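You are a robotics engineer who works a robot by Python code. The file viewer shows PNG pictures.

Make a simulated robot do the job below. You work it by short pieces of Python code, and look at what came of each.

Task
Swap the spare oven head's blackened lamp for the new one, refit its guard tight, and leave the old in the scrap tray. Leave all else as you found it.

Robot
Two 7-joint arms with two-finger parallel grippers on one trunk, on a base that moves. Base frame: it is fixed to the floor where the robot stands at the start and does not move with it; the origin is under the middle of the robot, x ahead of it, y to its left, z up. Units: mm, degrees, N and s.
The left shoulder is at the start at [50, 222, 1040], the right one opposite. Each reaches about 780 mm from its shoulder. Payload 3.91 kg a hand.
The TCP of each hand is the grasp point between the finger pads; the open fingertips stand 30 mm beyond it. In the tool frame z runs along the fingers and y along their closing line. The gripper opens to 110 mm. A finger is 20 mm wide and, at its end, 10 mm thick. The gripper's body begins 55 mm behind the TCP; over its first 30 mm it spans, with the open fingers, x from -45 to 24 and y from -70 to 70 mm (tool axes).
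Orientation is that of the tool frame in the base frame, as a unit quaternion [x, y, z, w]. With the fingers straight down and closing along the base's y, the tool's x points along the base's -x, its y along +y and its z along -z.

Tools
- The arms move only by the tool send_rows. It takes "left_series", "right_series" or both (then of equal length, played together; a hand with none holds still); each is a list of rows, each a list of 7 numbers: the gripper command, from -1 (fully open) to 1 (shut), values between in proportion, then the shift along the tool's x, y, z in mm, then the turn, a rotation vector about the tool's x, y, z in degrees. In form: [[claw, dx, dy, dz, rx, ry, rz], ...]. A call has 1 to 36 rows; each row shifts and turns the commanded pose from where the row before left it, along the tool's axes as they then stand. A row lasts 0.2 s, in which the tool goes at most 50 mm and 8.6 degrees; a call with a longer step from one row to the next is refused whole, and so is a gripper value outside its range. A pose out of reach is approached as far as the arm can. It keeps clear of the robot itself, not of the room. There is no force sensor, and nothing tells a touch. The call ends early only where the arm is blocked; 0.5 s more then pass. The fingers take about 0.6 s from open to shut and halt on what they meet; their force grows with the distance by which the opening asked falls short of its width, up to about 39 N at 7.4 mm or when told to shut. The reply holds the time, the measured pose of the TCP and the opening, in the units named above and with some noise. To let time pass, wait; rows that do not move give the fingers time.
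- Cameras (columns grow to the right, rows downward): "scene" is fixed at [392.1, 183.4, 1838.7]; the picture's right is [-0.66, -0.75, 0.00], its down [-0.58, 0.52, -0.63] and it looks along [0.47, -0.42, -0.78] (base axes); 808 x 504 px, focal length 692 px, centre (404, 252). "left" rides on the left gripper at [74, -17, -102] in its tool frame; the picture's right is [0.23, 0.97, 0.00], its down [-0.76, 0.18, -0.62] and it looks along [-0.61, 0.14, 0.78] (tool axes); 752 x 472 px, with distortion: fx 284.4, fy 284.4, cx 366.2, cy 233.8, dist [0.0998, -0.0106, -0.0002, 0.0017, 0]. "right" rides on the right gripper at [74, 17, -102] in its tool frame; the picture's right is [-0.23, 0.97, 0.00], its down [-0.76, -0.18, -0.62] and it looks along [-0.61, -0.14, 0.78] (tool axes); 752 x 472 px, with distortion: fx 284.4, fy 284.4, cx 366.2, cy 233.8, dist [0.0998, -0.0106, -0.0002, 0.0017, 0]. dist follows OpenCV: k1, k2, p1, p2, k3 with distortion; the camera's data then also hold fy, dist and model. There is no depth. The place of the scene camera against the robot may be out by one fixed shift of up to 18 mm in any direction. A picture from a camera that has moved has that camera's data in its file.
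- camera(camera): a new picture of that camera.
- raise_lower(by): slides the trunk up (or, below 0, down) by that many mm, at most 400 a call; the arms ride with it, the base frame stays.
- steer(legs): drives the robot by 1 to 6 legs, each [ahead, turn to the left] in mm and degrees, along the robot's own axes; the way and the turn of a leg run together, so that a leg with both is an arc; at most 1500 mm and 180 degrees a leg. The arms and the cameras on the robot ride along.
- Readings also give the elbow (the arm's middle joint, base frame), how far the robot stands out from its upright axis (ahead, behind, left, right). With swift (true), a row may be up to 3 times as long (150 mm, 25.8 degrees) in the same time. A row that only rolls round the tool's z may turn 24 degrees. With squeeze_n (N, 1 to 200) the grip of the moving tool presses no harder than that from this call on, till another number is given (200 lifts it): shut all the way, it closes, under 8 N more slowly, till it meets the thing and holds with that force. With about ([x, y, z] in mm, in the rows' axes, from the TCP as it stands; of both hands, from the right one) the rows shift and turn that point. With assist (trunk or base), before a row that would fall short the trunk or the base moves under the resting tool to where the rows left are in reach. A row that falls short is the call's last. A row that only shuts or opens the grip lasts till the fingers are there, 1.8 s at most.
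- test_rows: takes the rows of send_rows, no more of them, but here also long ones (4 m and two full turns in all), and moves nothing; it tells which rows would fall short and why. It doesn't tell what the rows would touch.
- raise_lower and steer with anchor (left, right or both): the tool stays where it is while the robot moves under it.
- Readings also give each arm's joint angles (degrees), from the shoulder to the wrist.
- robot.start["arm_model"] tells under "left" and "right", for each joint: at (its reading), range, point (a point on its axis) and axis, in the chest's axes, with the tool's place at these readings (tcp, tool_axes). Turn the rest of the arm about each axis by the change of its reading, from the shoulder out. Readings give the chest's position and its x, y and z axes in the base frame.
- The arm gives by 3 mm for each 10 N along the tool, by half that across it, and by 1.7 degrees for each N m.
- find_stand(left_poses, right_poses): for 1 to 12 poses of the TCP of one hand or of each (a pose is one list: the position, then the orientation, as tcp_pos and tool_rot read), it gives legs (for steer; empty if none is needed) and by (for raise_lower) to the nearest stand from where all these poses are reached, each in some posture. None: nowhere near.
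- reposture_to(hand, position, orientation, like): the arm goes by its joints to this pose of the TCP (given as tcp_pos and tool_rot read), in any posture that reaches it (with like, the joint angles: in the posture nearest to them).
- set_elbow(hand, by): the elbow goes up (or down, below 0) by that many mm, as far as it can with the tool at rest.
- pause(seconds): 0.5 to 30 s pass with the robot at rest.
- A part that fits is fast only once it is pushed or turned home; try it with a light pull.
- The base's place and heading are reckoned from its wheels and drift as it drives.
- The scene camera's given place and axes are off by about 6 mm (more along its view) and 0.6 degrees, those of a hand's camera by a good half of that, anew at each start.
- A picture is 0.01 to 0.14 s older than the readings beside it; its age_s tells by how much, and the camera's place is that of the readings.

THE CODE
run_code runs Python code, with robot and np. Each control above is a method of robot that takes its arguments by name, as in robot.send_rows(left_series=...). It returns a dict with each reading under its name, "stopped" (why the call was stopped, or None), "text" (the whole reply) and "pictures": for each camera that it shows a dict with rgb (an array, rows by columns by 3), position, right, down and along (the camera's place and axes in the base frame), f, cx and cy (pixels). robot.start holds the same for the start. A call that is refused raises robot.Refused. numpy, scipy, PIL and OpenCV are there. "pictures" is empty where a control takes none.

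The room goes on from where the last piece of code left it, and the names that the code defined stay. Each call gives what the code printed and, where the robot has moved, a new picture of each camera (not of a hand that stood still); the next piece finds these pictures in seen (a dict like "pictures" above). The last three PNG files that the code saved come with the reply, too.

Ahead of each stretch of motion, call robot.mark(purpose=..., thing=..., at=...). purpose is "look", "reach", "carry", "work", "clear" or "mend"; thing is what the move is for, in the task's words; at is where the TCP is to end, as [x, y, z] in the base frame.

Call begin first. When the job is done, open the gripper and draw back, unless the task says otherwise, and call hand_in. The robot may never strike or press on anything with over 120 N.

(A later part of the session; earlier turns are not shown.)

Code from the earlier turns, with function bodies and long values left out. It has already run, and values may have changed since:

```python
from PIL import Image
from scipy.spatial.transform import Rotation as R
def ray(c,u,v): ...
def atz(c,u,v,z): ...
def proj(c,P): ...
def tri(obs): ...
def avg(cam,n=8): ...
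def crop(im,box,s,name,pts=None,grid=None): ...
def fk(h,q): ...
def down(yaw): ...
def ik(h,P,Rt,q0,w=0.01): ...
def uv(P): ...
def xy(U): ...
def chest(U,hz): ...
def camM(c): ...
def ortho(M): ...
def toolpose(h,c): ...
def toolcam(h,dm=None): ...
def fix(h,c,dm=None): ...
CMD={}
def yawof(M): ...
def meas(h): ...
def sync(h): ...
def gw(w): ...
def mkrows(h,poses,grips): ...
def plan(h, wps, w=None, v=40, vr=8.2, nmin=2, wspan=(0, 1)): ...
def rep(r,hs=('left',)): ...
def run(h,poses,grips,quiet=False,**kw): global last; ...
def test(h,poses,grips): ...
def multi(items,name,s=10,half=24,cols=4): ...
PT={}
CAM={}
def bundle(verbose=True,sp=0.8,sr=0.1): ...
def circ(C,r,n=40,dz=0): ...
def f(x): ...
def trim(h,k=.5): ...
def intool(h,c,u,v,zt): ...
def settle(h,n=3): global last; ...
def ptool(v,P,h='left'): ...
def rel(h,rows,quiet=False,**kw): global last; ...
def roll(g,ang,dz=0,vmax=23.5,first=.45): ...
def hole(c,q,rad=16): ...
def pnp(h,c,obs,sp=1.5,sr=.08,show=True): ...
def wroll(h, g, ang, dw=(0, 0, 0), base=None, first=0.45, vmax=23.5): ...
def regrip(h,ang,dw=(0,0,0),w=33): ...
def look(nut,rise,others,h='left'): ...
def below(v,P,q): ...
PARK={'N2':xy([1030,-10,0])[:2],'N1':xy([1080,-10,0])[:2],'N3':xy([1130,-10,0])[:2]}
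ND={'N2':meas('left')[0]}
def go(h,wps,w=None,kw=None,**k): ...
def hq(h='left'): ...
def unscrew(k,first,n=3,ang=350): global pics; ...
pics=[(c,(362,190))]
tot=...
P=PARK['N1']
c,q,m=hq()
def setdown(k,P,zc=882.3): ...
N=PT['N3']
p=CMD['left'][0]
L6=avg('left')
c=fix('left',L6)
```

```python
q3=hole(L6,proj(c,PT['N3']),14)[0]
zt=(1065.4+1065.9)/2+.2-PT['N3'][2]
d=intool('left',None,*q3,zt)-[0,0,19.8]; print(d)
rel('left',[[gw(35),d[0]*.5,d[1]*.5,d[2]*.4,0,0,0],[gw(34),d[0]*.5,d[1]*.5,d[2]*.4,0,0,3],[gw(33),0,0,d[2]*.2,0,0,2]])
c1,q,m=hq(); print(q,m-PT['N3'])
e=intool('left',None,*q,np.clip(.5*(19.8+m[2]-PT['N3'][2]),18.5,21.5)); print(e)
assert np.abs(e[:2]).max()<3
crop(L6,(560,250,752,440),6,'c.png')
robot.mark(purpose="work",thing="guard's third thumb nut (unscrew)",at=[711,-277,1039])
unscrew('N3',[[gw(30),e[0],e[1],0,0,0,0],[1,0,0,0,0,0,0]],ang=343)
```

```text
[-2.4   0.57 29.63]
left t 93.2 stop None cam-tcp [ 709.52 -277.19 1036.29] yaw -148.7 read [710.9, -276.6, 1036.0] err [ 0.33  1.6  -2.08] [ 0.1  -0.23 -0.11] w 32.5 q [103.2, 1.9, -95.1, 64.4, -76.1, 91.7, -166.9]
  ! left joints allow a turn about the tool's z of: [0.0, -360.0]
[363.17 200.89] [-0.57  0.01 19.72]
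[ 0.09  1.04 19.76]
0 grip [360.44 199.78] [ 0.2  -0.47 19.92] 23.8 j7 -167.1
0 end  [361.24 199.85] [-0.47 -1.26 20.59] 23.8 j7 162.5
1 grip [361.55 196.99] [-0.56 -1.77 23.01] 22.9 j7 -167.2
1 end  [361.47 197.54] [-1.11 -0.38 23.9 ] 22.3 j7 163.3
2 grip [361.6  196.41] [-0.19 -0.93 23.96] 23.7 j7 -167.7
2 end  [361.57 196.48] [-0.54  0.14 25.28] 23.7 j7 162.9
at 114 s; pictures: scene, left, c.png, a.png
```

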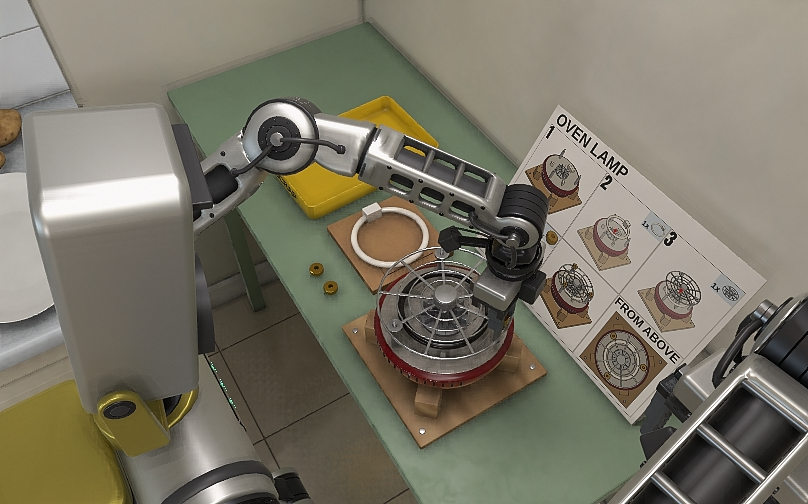

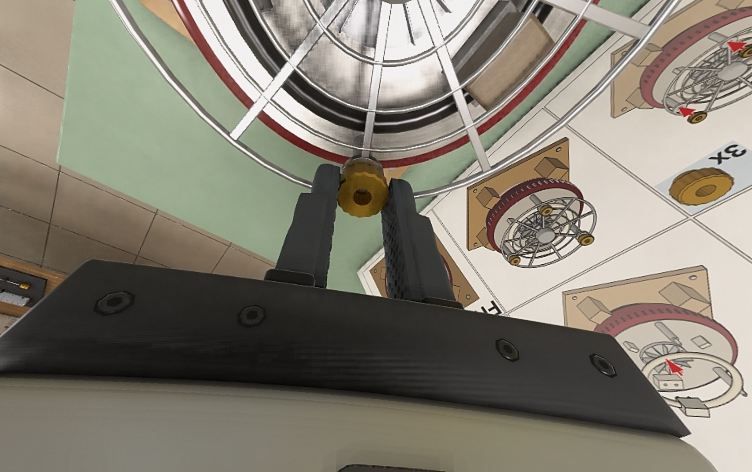

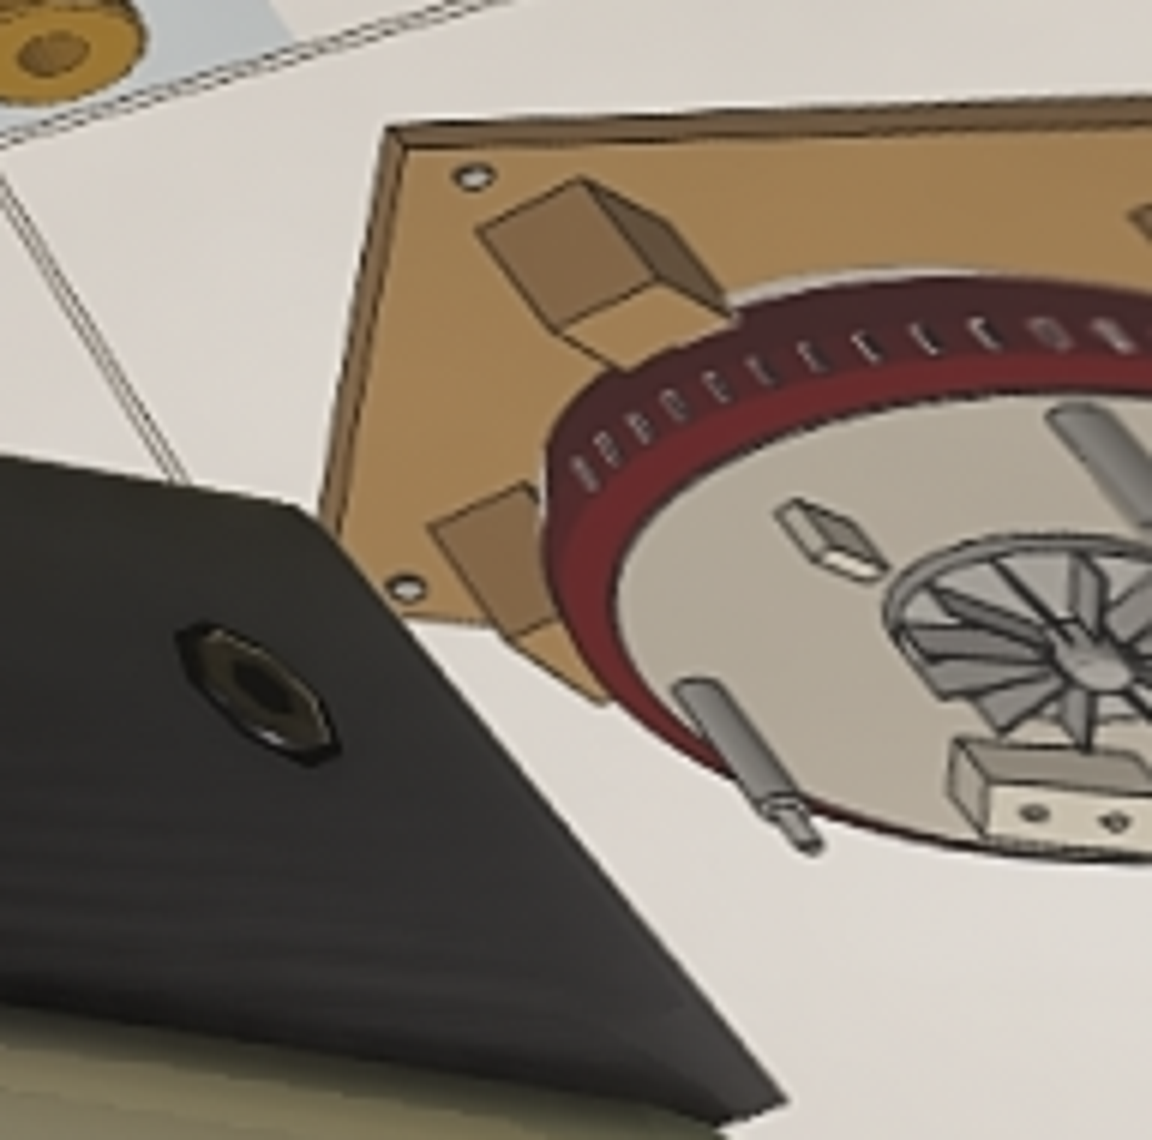

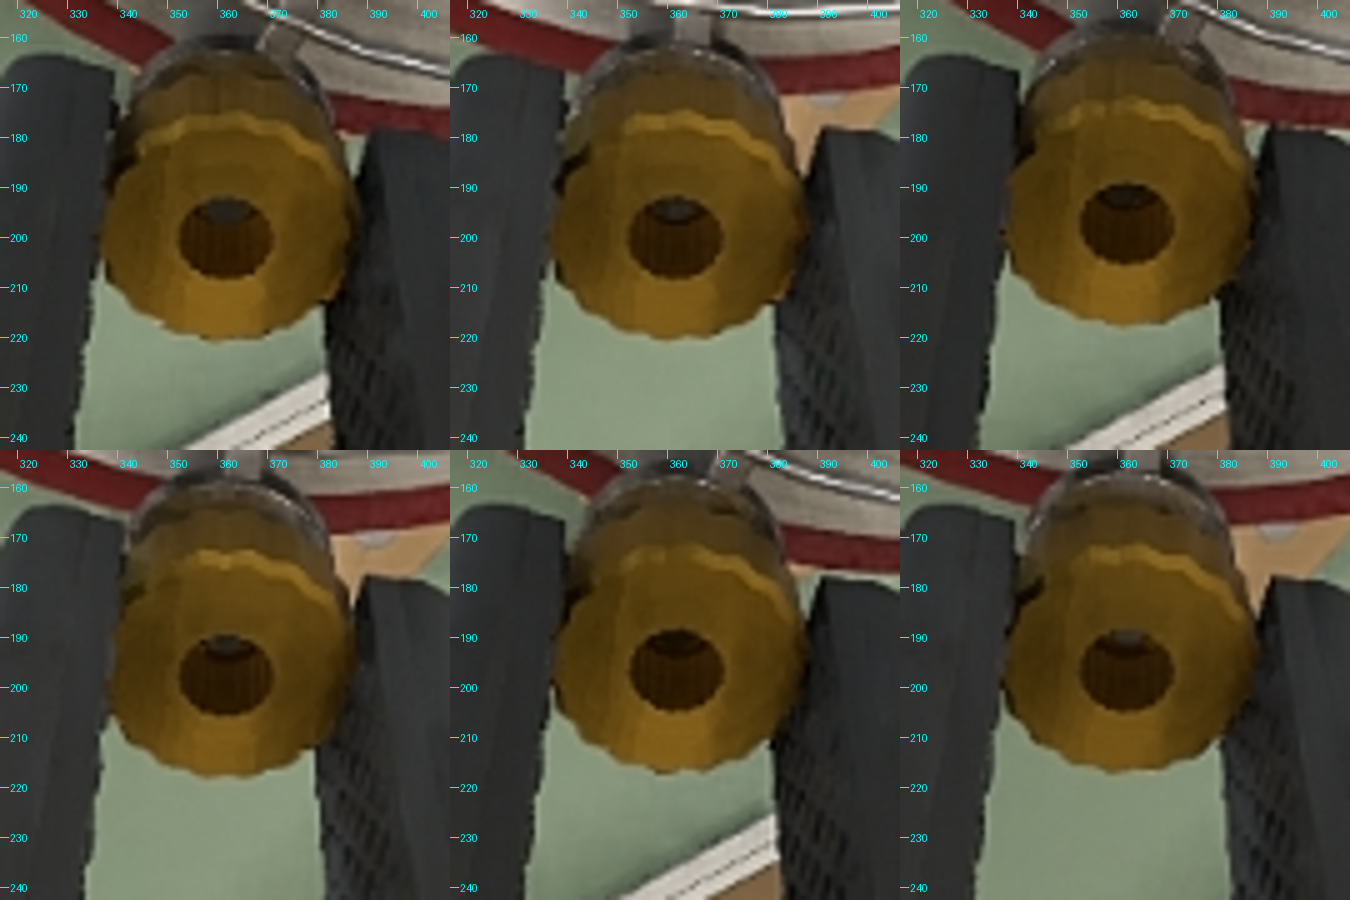

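```python
Lcard=avg('left'); crop(Lcard,(600,290,752,440),7,'c.png')
rel('left',regrip('left',250,(0,0,-2.6)),quiet=True)
c,q,m=hq(); print('grip',q,m-PT['N3'],last['left_width']); pics=[(c,(362,190))]; z0=m[2]
rel('left',roll(1,-130,-4.5,first=.7),quiet=True)
c,q,m=hq(); print(q,m-PT['N3'],last['left_width']); pics.append((c,(362,190)))
multi(pics,'a.png',half=45,s=6,cols=2)
```

```text
grip [361.92 191.05] [ 1.18 -1.22 24.58] 23.1
[361.93 192.91] [ 1.03  0.61 26.01] 22.1
at 119 s; pictures: scene, left, c.png, a.png
```

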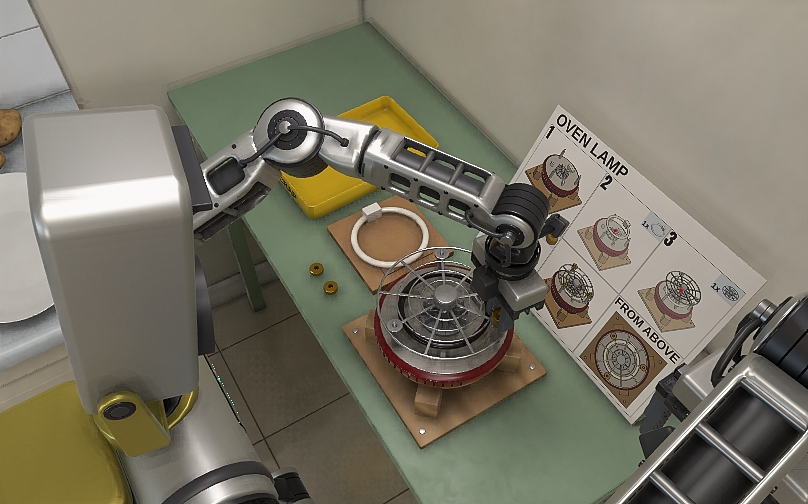

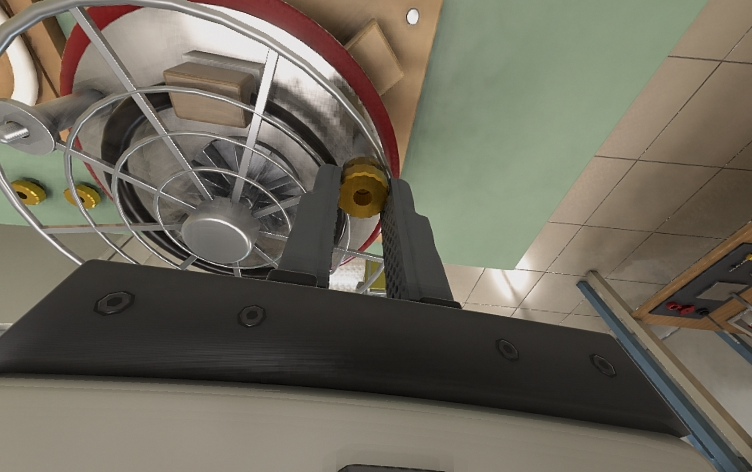

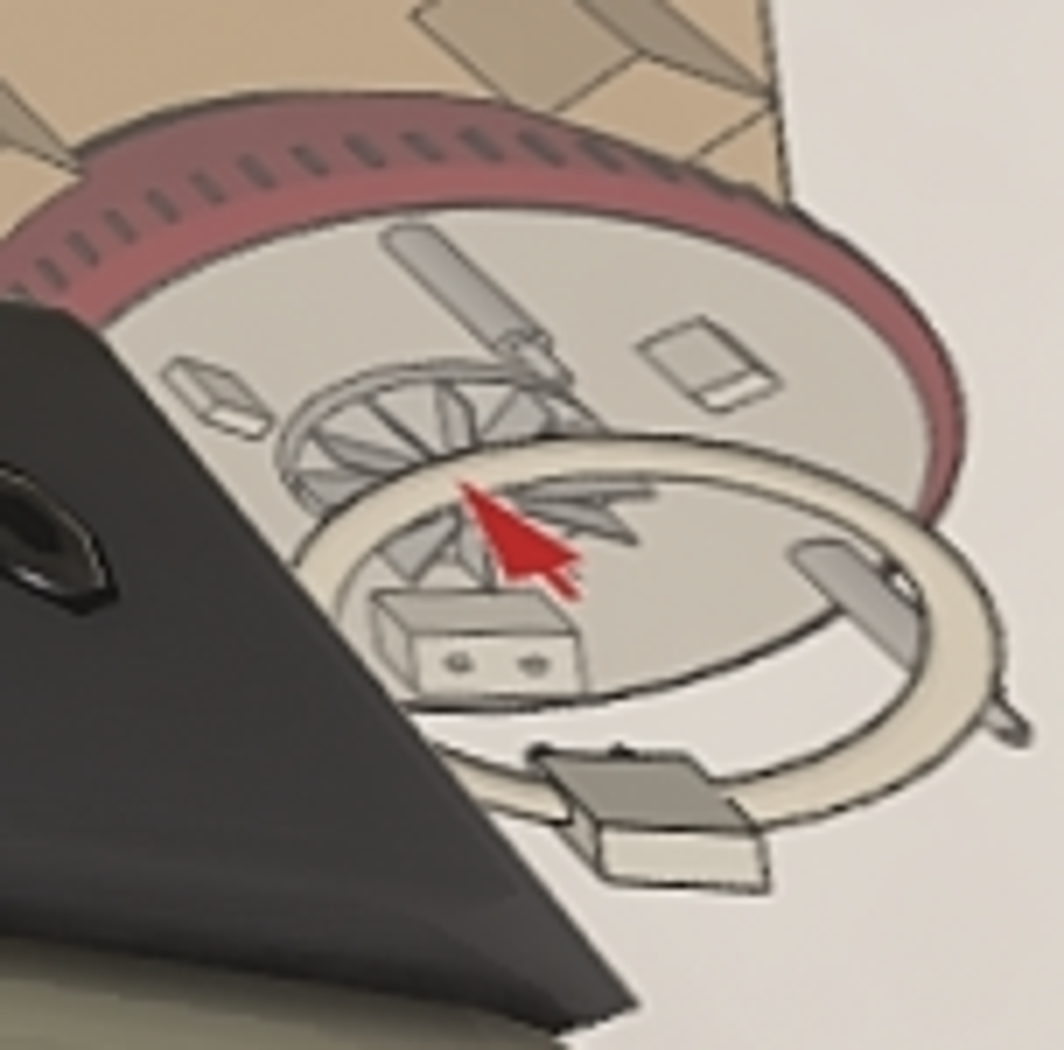

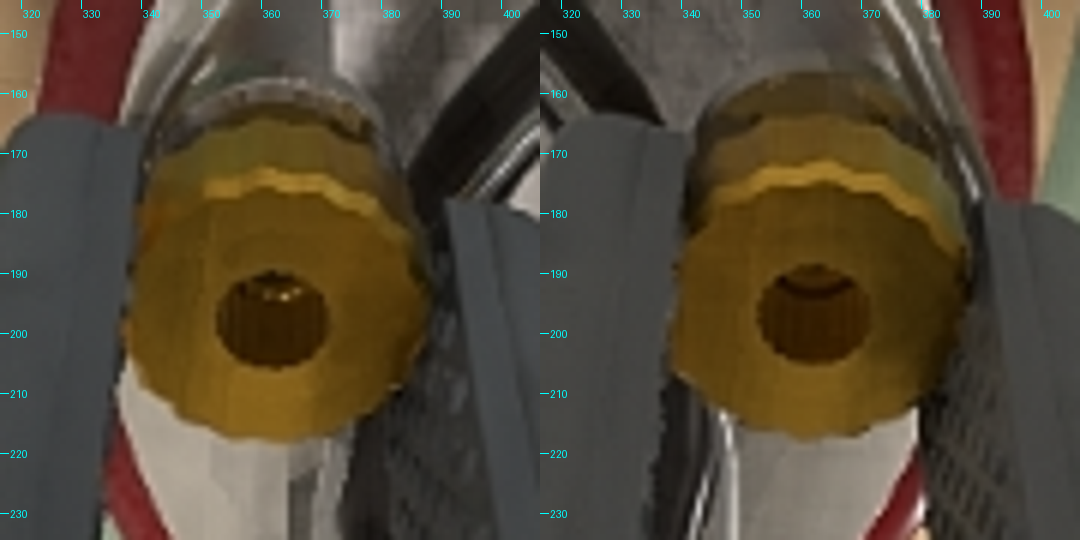

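```python
Lg=avg('left'); cg=fix('left',Lg); print(proj(cg,PT['s1']))
rel('left',roll(1,-45,-4,first=.8),quiet=True)
c,q,m=hq(); print(q,m-PT['N3'],last['left_width']); 
multi([pics[1],(c,(362,190))],'a.png',half=45,s=6,cols=2)
crop(Lg,(0,20,300,240),5,'b.png',grid=10)
```

```text
[413.52  14.36]
[362.21 193.17] [ 0.04 -2.55 31.27] 22.1
at 120 s; pictures: scene, left, a.png, b.png
```

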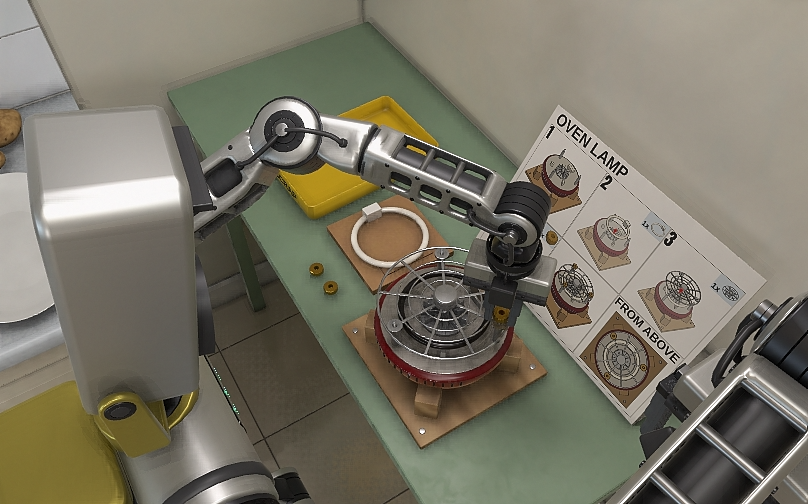

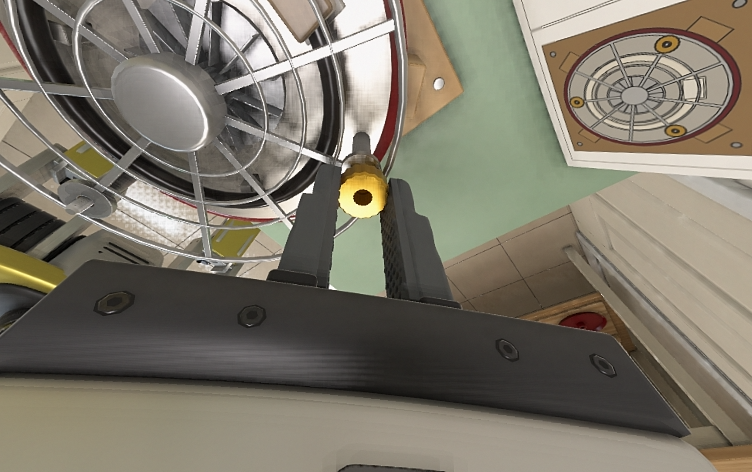

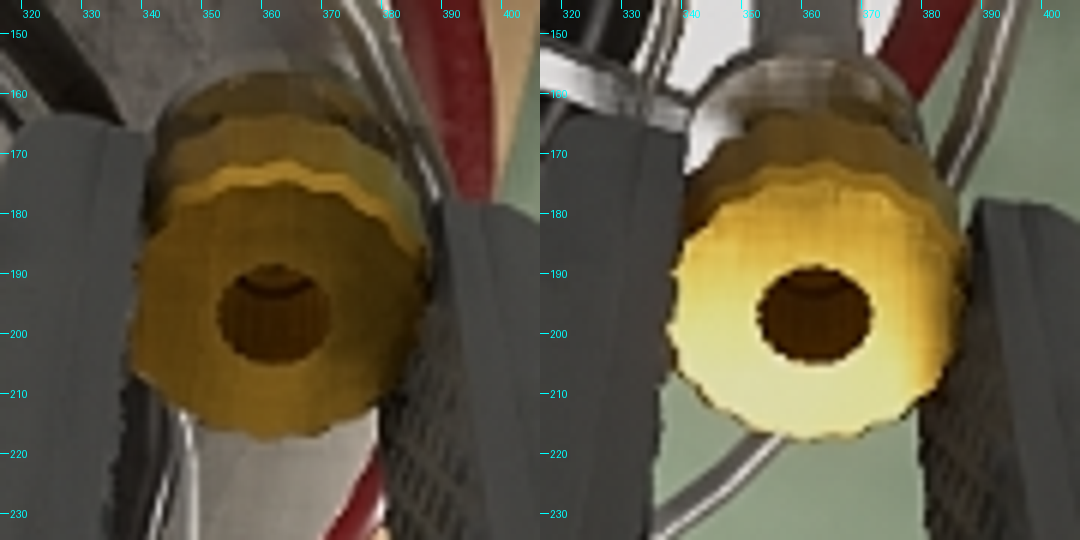

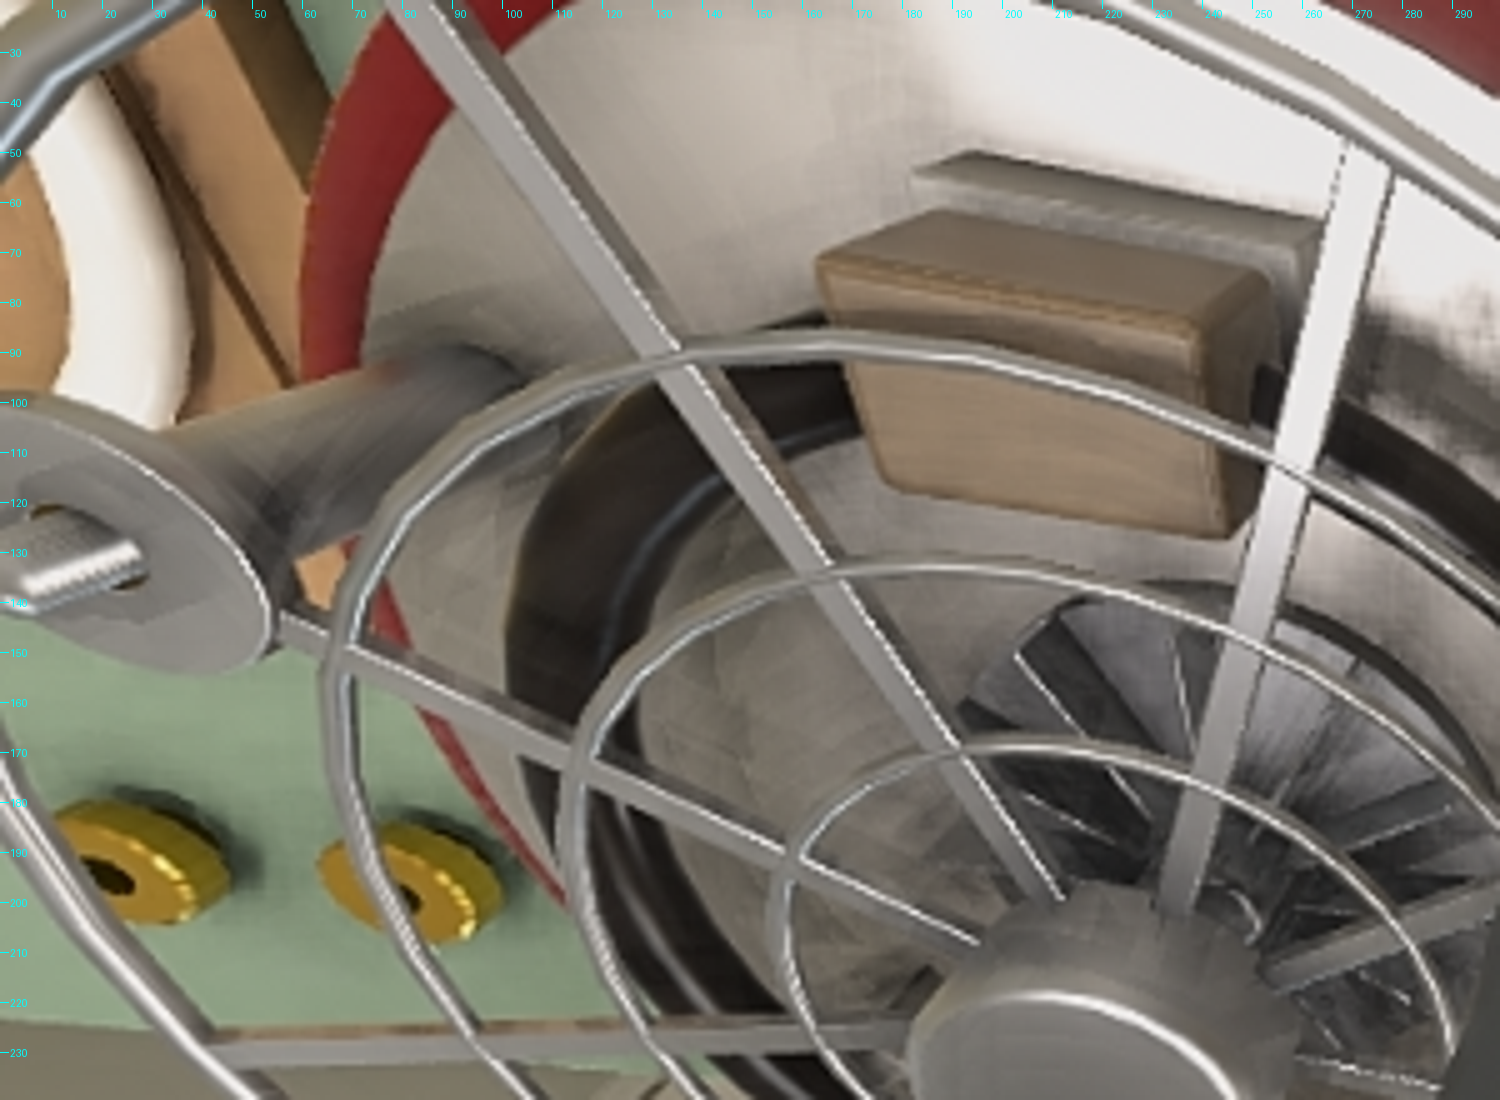

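```python
Lk=c
P=PARK['N3']
robot.mark(purpose="carry",thing="third thumb nut to the table",at=[round(P[0]),round(P[1]),884])
CMD['left']=(np.array([710.8,-277.7,1047.6]),CMD['left'][1]); p=CMD['left'][0]
go('left',[((p[0],p[1],1066),0),((770,-268,1085),-18),((960,-232,1070),-58),((P[0]-15,P[1]+2,985),-92),((P[0],P[1],914),-112),((P[0],P[1],896),-113)],v=42)
setdown('N3',P,zc=884.5)
```

```text
left t 124.0 stop None cam-tcp [1110.6  -210.19  896.49] yaw 6.4 read [1111.6, -209.5, 898.2] err [-0.5  -4.12  0.49] [-0.02  0.08 -0.01] w 22.1 q [112.7, 76.9, -127.6, 116.9, -92.4, 74.1, -35.3]
  ! left joints allow a turn about the tool's z of: [130.0, -200.0]
down [1110.04 -208.96  884.16] [1110.04 -208.95  884.17]
at 126 s; pictures: scene, left, b.png
```

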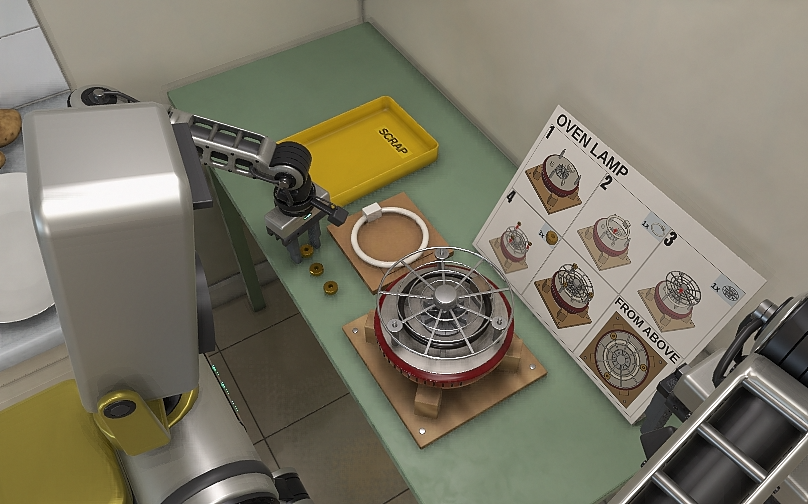

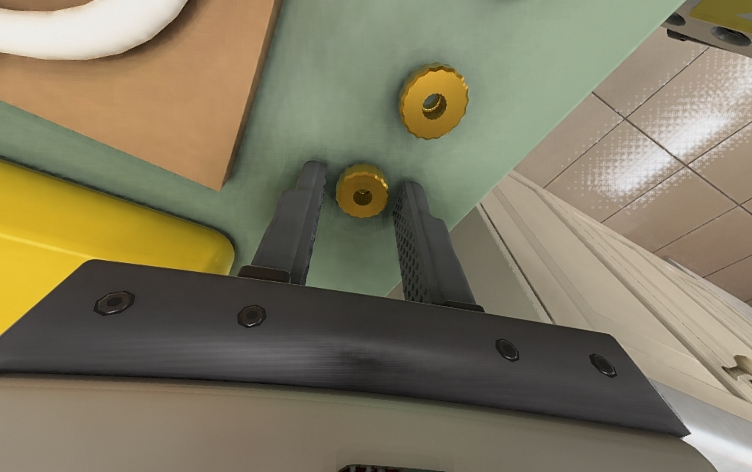

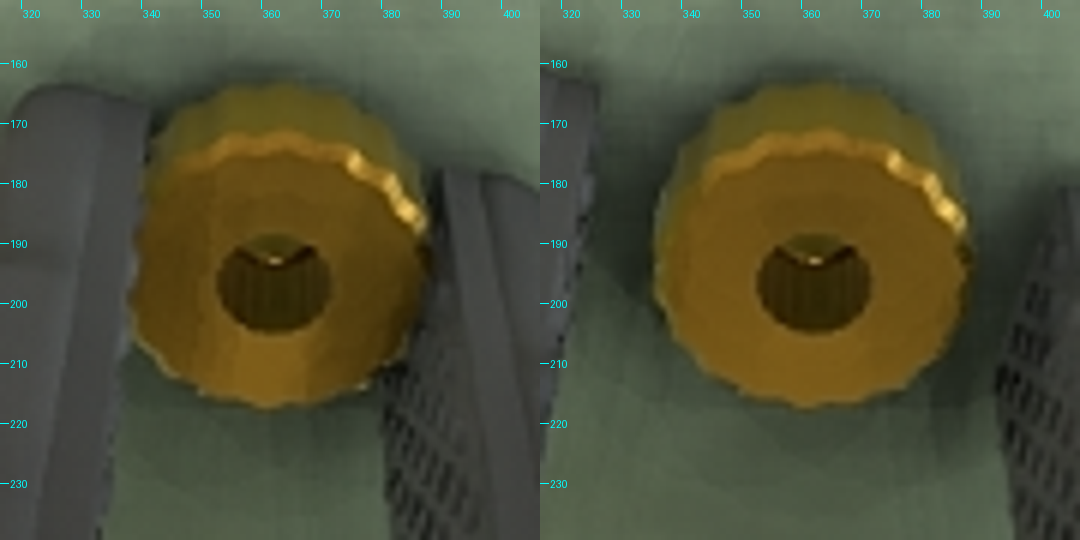

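```python
Lpark3=avg('left',4)
HC=(PT['N1']+PT['N2']+PT['N3'])/3; print(HC,PT['K'])
CAM['Lg']=fix('left',Lg); CAM['Lk']=fix('left',Lk); CAM['L6']=fix('left',L6)
it=[]
for v in('L5','Lg','Lk','L3'):
    pts=np.r_[circ([HC[0],HC[1],1015],16),circ([HC[0],HC[1],1000],16)]
    it.append((CAM[v],proj(CAM[v],[HC[0],HC[1],1008]),proj(CAM[v],pts)))
multi(it,'a.png',half=70,s=5,cols=2)
ch=np.array(last['chest position']);cR=np.array(last['chest axes']).T; print(ch,cR,last['right_joint angles'],last['right_tcp_pos'])
def toch(P,Q): return cR.T@(np.array(P)-ch),R.from_matrix(cR.T)*Q
for yaw in(-100,-55,-10,20,-145):
  for seed in([120,10,120,70,40,70,0],[100,20,95,70,-100,-90,0],[60,40,60,70,-60,70,0]):
    q,e=ik('right',*toch((HC[0],HC[1],1033),down(yaw)),np.array(seed,float)); print(yaw,q.round(),round(e,1),(cR@fk('right',q)[2][3]+ch).round())
```

```text
[ 792.99 -248.42 1016.36] [ 792.83 -248.1  1014.15]
[ 824.2  202.7 1148.7] [[-0.17  0.99  0.  ]
 [-0.99 -0.17  0.  ]
 [ 0.    0.    1.  ]] [-19.6, 142.3, 32.1, 65.0, -45.0, 109.5, -172.6] [386.1, -142.5, 1290.1]
-100 [111. -23. 147.  30.  50.  96. 172.] 180.8 [ 658.  -90. 1231.]
-100 [ 100.  -23.  147.    2. -135. -107.   24.] 120.6 [ 656. -100. 1181.]
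-100 [  80.   -1.  -61.   76.   72. -115.   71.] 0.0 [ 572. -104. 1107.]
-55 [100. -23. 147.   2.  45. 107. 159.] 120.6 [ 656. -100. 1181.]
-55 [ 100.  -23.  147.    2. -135. -107.  -21.] 120.6 [ 656. -100. 1181.]
-55 [  82.  -23.  -33.   33. -146.  115.  172.] 83.6 [ 677.  -96. 1128.]
-10 [100. -23. 147.   2.  45. 107. 114.] 120.6 [ 656. -100. 1181.]
-10 [ 100.  -23.  147.    2. -135. -107.  -66.] 120.7 [ 656. -100. 1181.]
-10 [  80.   -1.  -61.   76. -108.  115.  161.] 0.0 [ 572. -104. 1107.]
20 [100. -23. 147.   2.  45. 107.  84.] 120.7 [ 656. -100. 1181.]
20 [ 131.  -23.  147.   98. -106.  -73.  172.] 282.8 [ 665.  -47. 1317.]
20 [  80.   -1.  -61.   76. -108.  115.  131.] 0.0 [ 571. -104. 1107.]
-145 [127. -23. 147.  83.  67.  78. 172.] 260.3 [ 663.  -56. 1304.]
-145 [ 100.  -23.  147.    2. -135. -107.   69.] 120.5 [ 656. -100. 1181.]
-145 [  38.  -23.  -24.   89.  164.  115. -111.] 146.9 [689.  -8. 946.]
at 126 s; pictures: a.png
```

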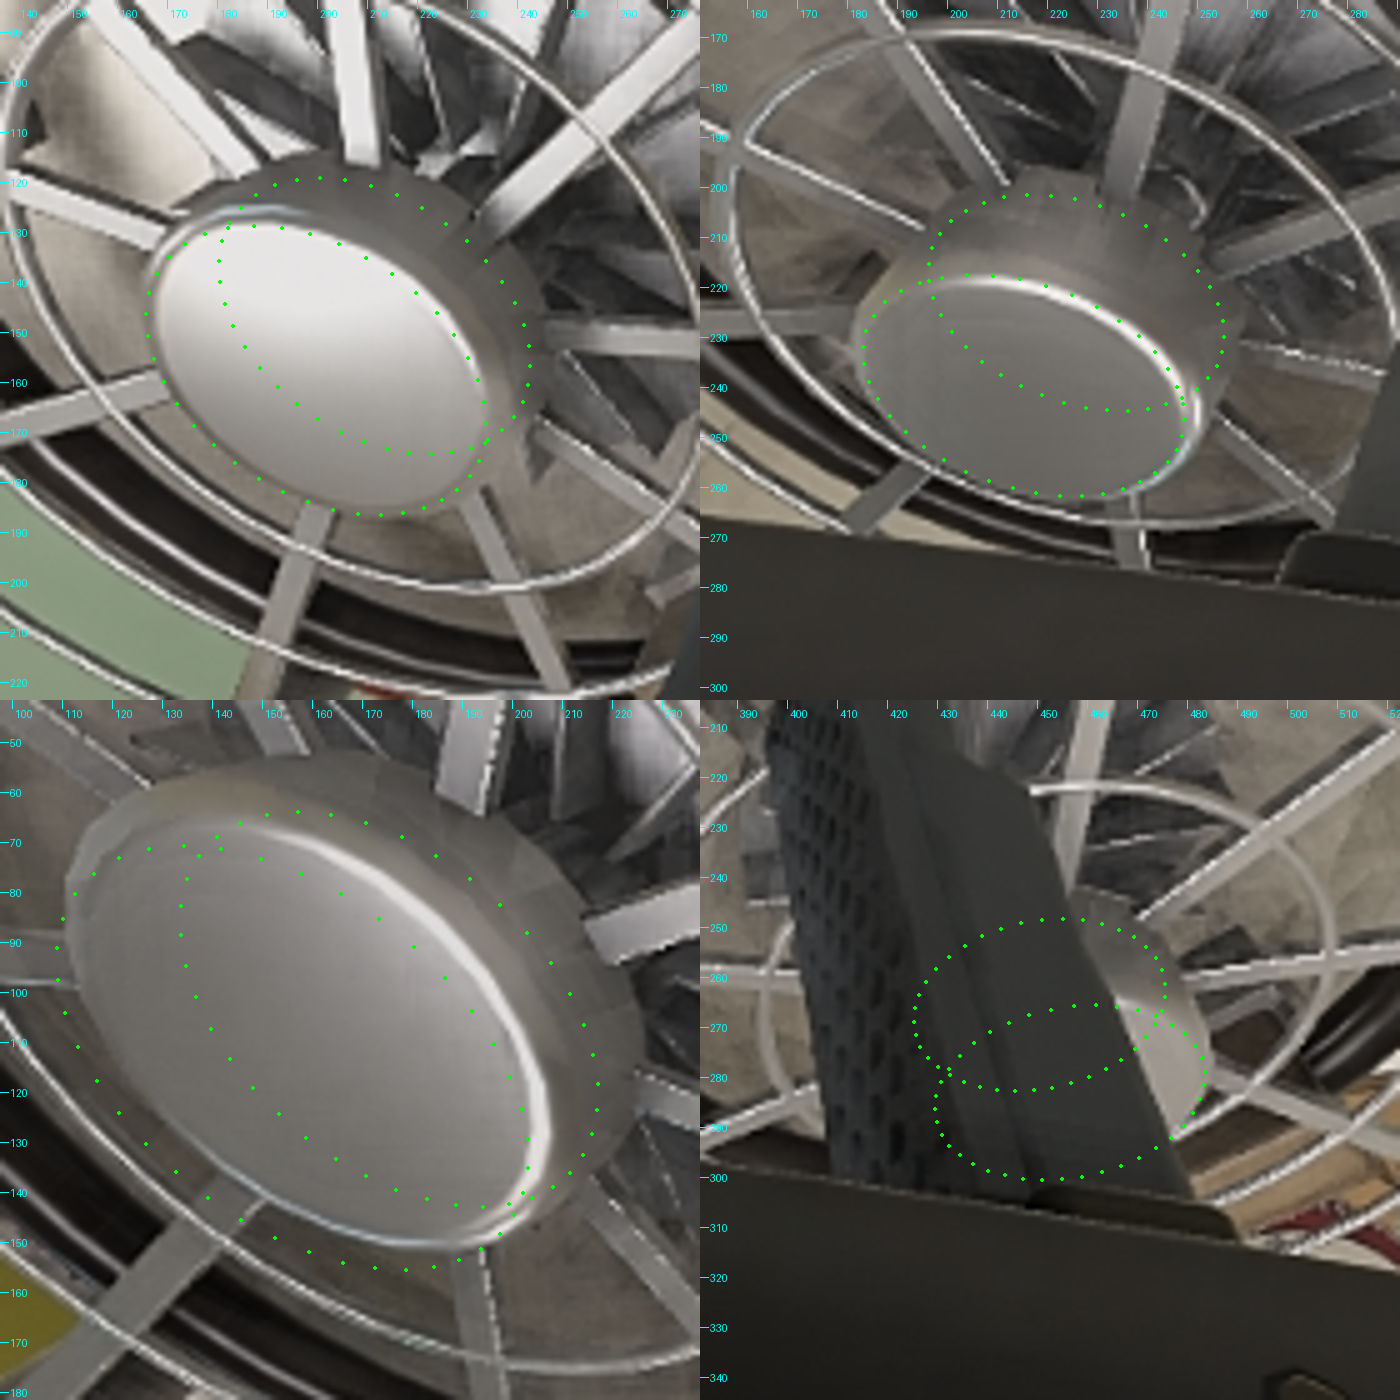

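```python
qr=np.array(last['right_joint angles'])
for yaw in(-100,-70,-40,-130):
  for seed in([107,20,-100,80,-70,90,-130],[107,20,-100,80,110,-90,50],[-19,142,32,65,-45,109,-172],[-60,147,70,80,-70,80,-150]):
    q,e=ik('right',*toch((HC[0],HC[1],1090),down(yaw)),np.array(seed,float)); print(yaw,q.round(),round(e,1),(cR@fk('right',q)[2][3]+ch).round())
sync('right')
for yaw in(0,30,60):
    ps,gs=plan('right',[((600,-200,1230),yaw*.5),((HC[0],HC[1],1090),yaw)],w=55); print(yaw,test('right',ps,gs))
```

```text
-100 [ 113.    3.  -97.   72.  -66.   92. -112.] 0.0 [ 557.  -82. 1263.]
-100 [113.   3. -97.  72. 114. -92.  68.] 0.0 [ 558.  -82. 1263.]
-100 [ -66.  147.   84.  106.  -70.   79. -107.] 130.4 [ 414.  -21. 1253.]
-100 [ -66.  147.   84.  106.  -70.   79. -107.] 130.4 [ 414.  -21. 1253.]
-70 [ 111.    3.  -95.   72.  -69.   93. -141.] 0.0 [ 556.  -85. 1255.]
-70 [111.   3. -95.  72. 111. -93.  39.] 0.0 [ 556.  -85. 1255.]
-70 [ -66.  147.   84.  106.  -70.   79. -137.] 130.4 [ 414.  -21. 1253.]
-70 [ -66.  147.   84.  106.  -70.   79. -137.] 130.4 [ 414.  -21. 1253.]
-40 [ 110.    3.  -92.   72.  -71.   95. -170.] 0.0 [ 555.  -88. 1249.]
-40 [110.   3. -92.  72. 109. -95.  10.] 0.0 [ 555.  -88. 1249.]
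-40 [ -66.  147.   84.  106.  -70.   79. -167.] 130.4 [ 414.  -21. 1253.]
-40 [ -66.  147.   84.  106.  -70.   79. -167.] 130.4 [ 414.  -21. 1253.]
-130 [ 115.    2. -101.   72.  -63.   90.  -83.] 0.0 [ 560.  -78. 1273.]
-130 [ 115.    2. -101.   72.  117.  -90.   97.] 0.0 [ 560.  -79. 1273.]
-130 [-66. 147.  84. 106. -70.  79. -77.] 130.4 [ 414.  -21. 1253.]
-130 [-66. 147.  84. 106. -70.  79. -77.] 130.4 [ 414.  -21. 1253.]
0 right hand would fall short: row 6, 7, 8, 9, 10, 11, 12, 13 (row 6: joint 2, 6 at its end (1 is at the shoulder); short by 11.0 mm and 0.0 degrees; another posture of the arm reaches the last pose; with assist the robot looks for a place from which the rows are in reach)
30 right hand would fall short: row 6, 7, 8, 9, 10, 11, 12, 13 (row 6: joint 2, 6 at its end (1 is at the shoulder); short by 11.0 mm and 1.0 degrees; another posture of the arm reaches the last pose; with assist the robot looks for a place from which the rows are in reach)
60 right hand would fall short: row 6, 7, 8, 9, 10, 11, 12, 13 (row 6: joint 2, 6 at its end (1 is at the shoulder); short by 11.0 mm and 1.0 degrees; another posture of the arm reaches the last pose; with assist the robot looks for a place from which the rows are in reach)
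at 126 s; pictures: scene
```

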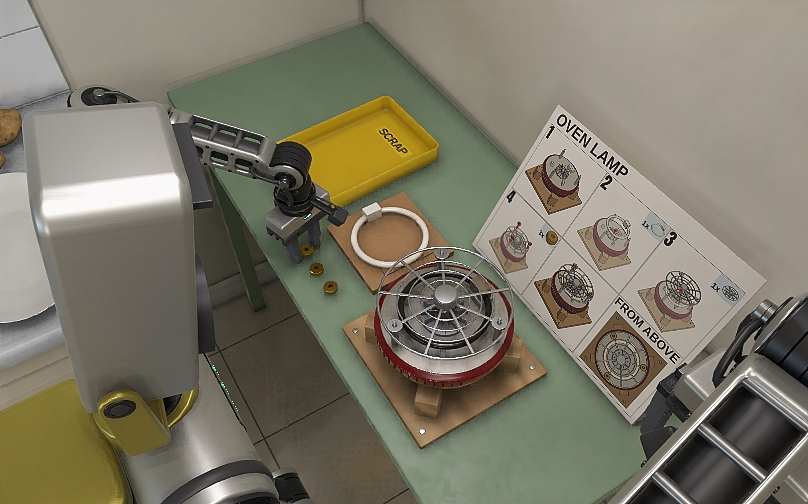

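```python
tgt=(HC[0],HC[1],1135); YG=-160.8
q,e=ik('right',*toch(tgt,down(YG)),np.array([115,2,-101,72,-63,90,-53.])); print(q.round(),e)
for s in np.linspace(0,1,11):
    p,M,pts=fk('right',qr+(q-qr)*s); print(uv(cR@p+ch).round(),(cR@M[:,2]).round(2),uv(cR@pts[3]+ch).round())
print(uv(atz(CAM['S'],558.5,104.5,1080)),uv(atz(CAM['S'],767,280,1080)),uv(atz(CAM['S'],631.5,424,850)))
```

```text
[119.   1. -98.  66. -60.  95. -54.] 0.00040544308944919687
[ 405.  -74. 1291.] [-0. -0. -1.] [ 382.  192. 1371.]
[ 300.  -25. 1275.] [ 0.14 -0.15 -0.98] [ 325.  251. 1335.]
[ 237.    7. 1216.] [ 0.31 -0.27 -0.91] [ 284.  286. 1273.]
[ 225.    4. 1137.] [ 0.49 -0.34 -0.8 ] [ 261.  288. 1201.]
[ 265.  -34. 1069.] [ 0.66 -0.33 -0.68] [ 259.  256. 1136.]
[ 347.  -90. 1033.] [ 0.78 -0.23 -0.58] [ 276.  198. 1094.]
[ 456. -139. 1035.] [ 0.83 -0.07 -0.56] [ 313.  129. 1085.]
[ 575. -162. 1063.] [ 0.77  0.1  -0.63] [ 365.   64. 1109.]
[ 684. -156. 1097.] [ 0.6   0.19 -0.77] [ 428.   21. 1161.]
[ 769. -131. 1122.] [ 0.33  0.16 -0.93] [ 499.    9. 1227.]
[ 824. -107. 1135.] [ 0. -0. -1.] [ 572.   29. 1291.]
[1006.68 -461.92 1080.  ] [ 568.98 -458.83 1080.  ] [ 561.56 -279.43  850.  ]
at 126 s; pictures: none, as the robot has not moved
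```

```python
tgt=(HC[0],HC[1],1165)
q,e=ik('right',*toch(tgt,down(YG)),q)
robot.mark(purpose="reach",thing="guard (its centre knob)",at=[793,-248,1034])
last=robot.reposture_to(hand='right',position=[float(x) for x in tgt],orientation=down(YG).as_quat().tolist(),like=[float(x) for x in q])
CMD['right']=(np.array(tgt),down(YG)); rep(last,('right',))
R2=avg('right'); S4=avg('scene',2)
c=fix('right',R2)
EY={k:np.r_[PT[k][:2],1001.3] for k in('N1','N2','N3')}
crop(R2,(220,0,520,260),4.5,'a.png',grid=10,pts=proj(c,np.r_[circ([HC[0],HC[1],1014.5],17),circ(EY['N1'],12),circ(EY['N2'],12),circ(EY['N3'],12)]))
Image.fromarray(S4['rgb']).save('b.png')
```

```text
right t 132.2 stop None cam-tcp [ 792.87 -250.48 1164.93] yaw -160.8 read [792.9, -248.8, 1164.7] err [-0.12 -2.06 -0.07] [0.09 0.03 0.05] w 110.1 q [119.9, -0.6, -94.4, 61.2, -61.4, 100.4, -55.6]
at 132 s; pictures: scene, right, a.png, b.png
```

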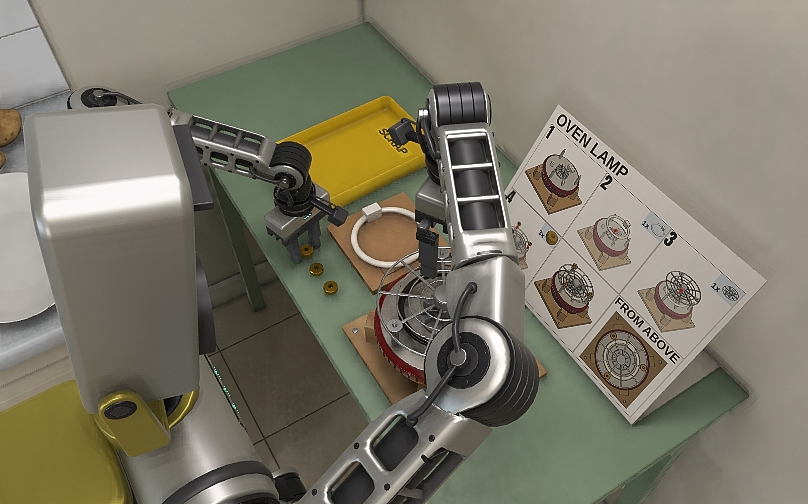

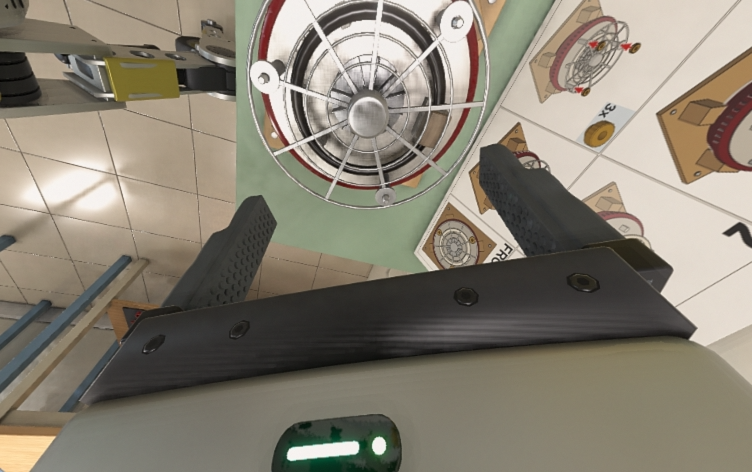

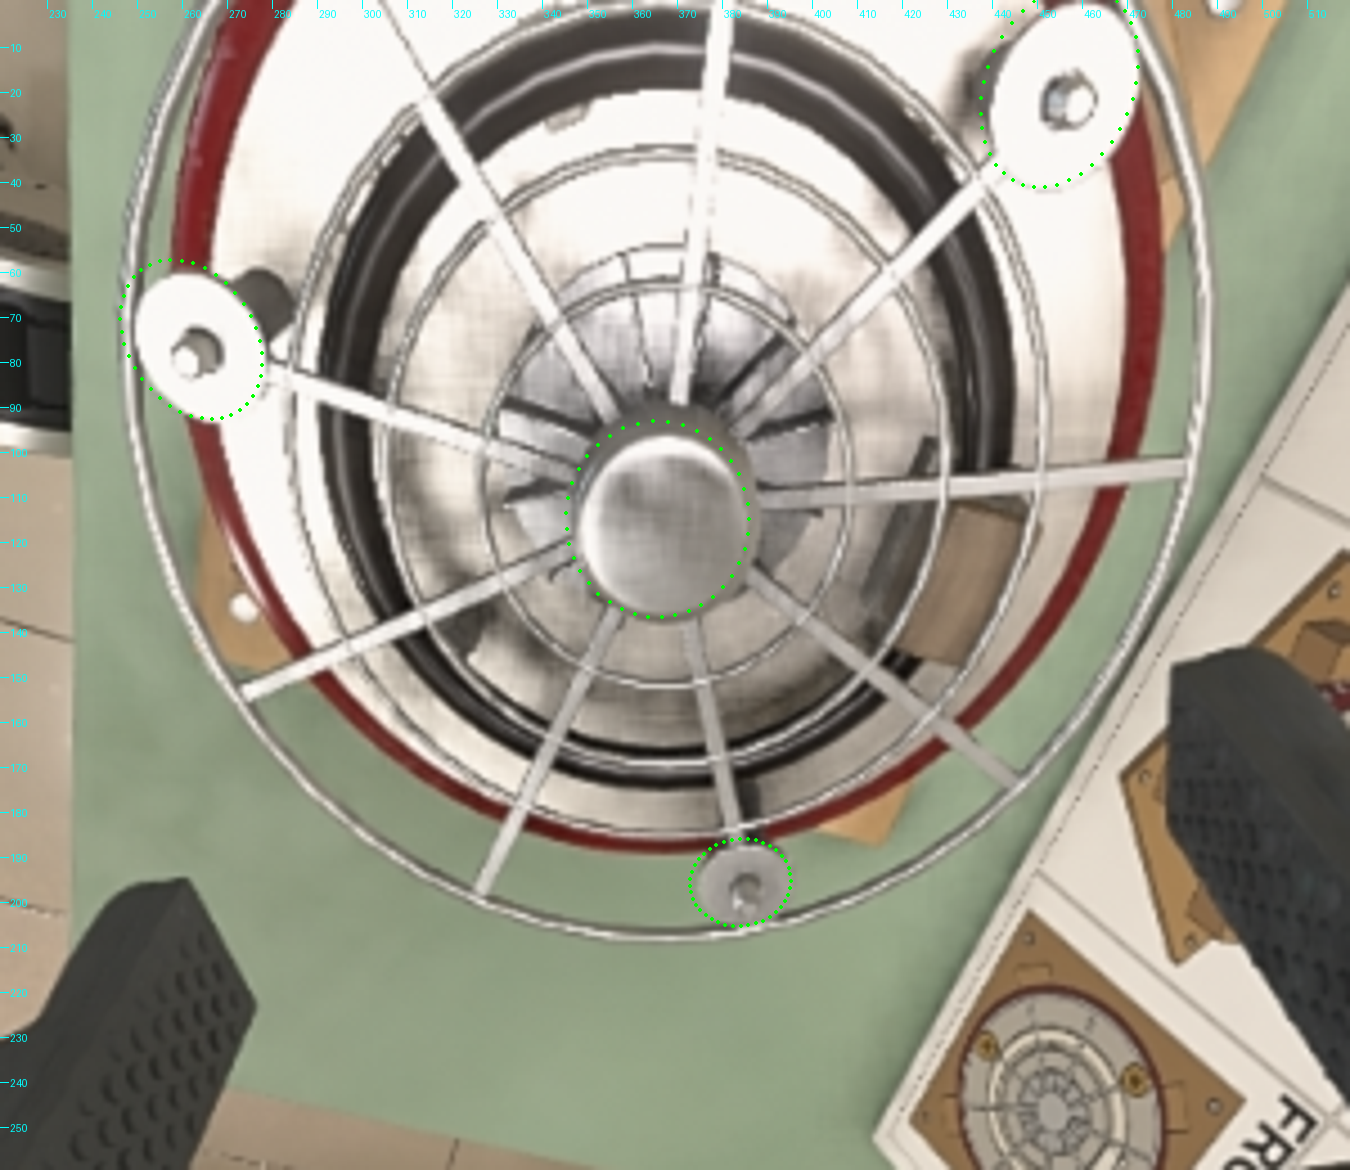

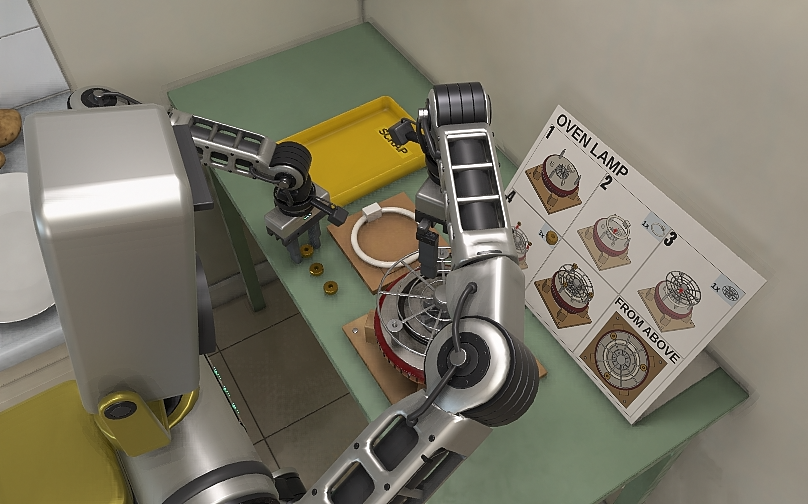

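```python
go('right',[((HC[0],HC[1],1060),0),((HC[0],HC[1],1034),0)],w=48,v=32,wspan=(0,.75))
R3=avg('right')
c=fix('right',R3)
crop(R3,(290,130,450,270),7,'a.png',grid=10,pts=proj(c,np.r_[circ([HC[0],HC[1],1014.5],16.5)]))
t=toolcam('right')
crop(R3,(290,130,450,270),7,'b.png',grid=10,pts=proj(t,np.r_[circ([0,0,19.5],16.5),circ([0,0,33],17)]))
```

```text
right t 133.9 stop None cam-tcp [ 791.73 -248.83 1033.89] yaw -160.7 read [792.7, -247.7, 1033.7] err [-1.26 -0.4  -0.11] [0.03 0.23 0.07] w 48.2 q [109.0, 3.1, -101.7, 75.6, -69.0, 85.3, -49.2]
  ! right joints allow a turn about the tool's z of: [250.0, -120.0]
at 134 s; pictures: scene, right, a.png, b.png
```

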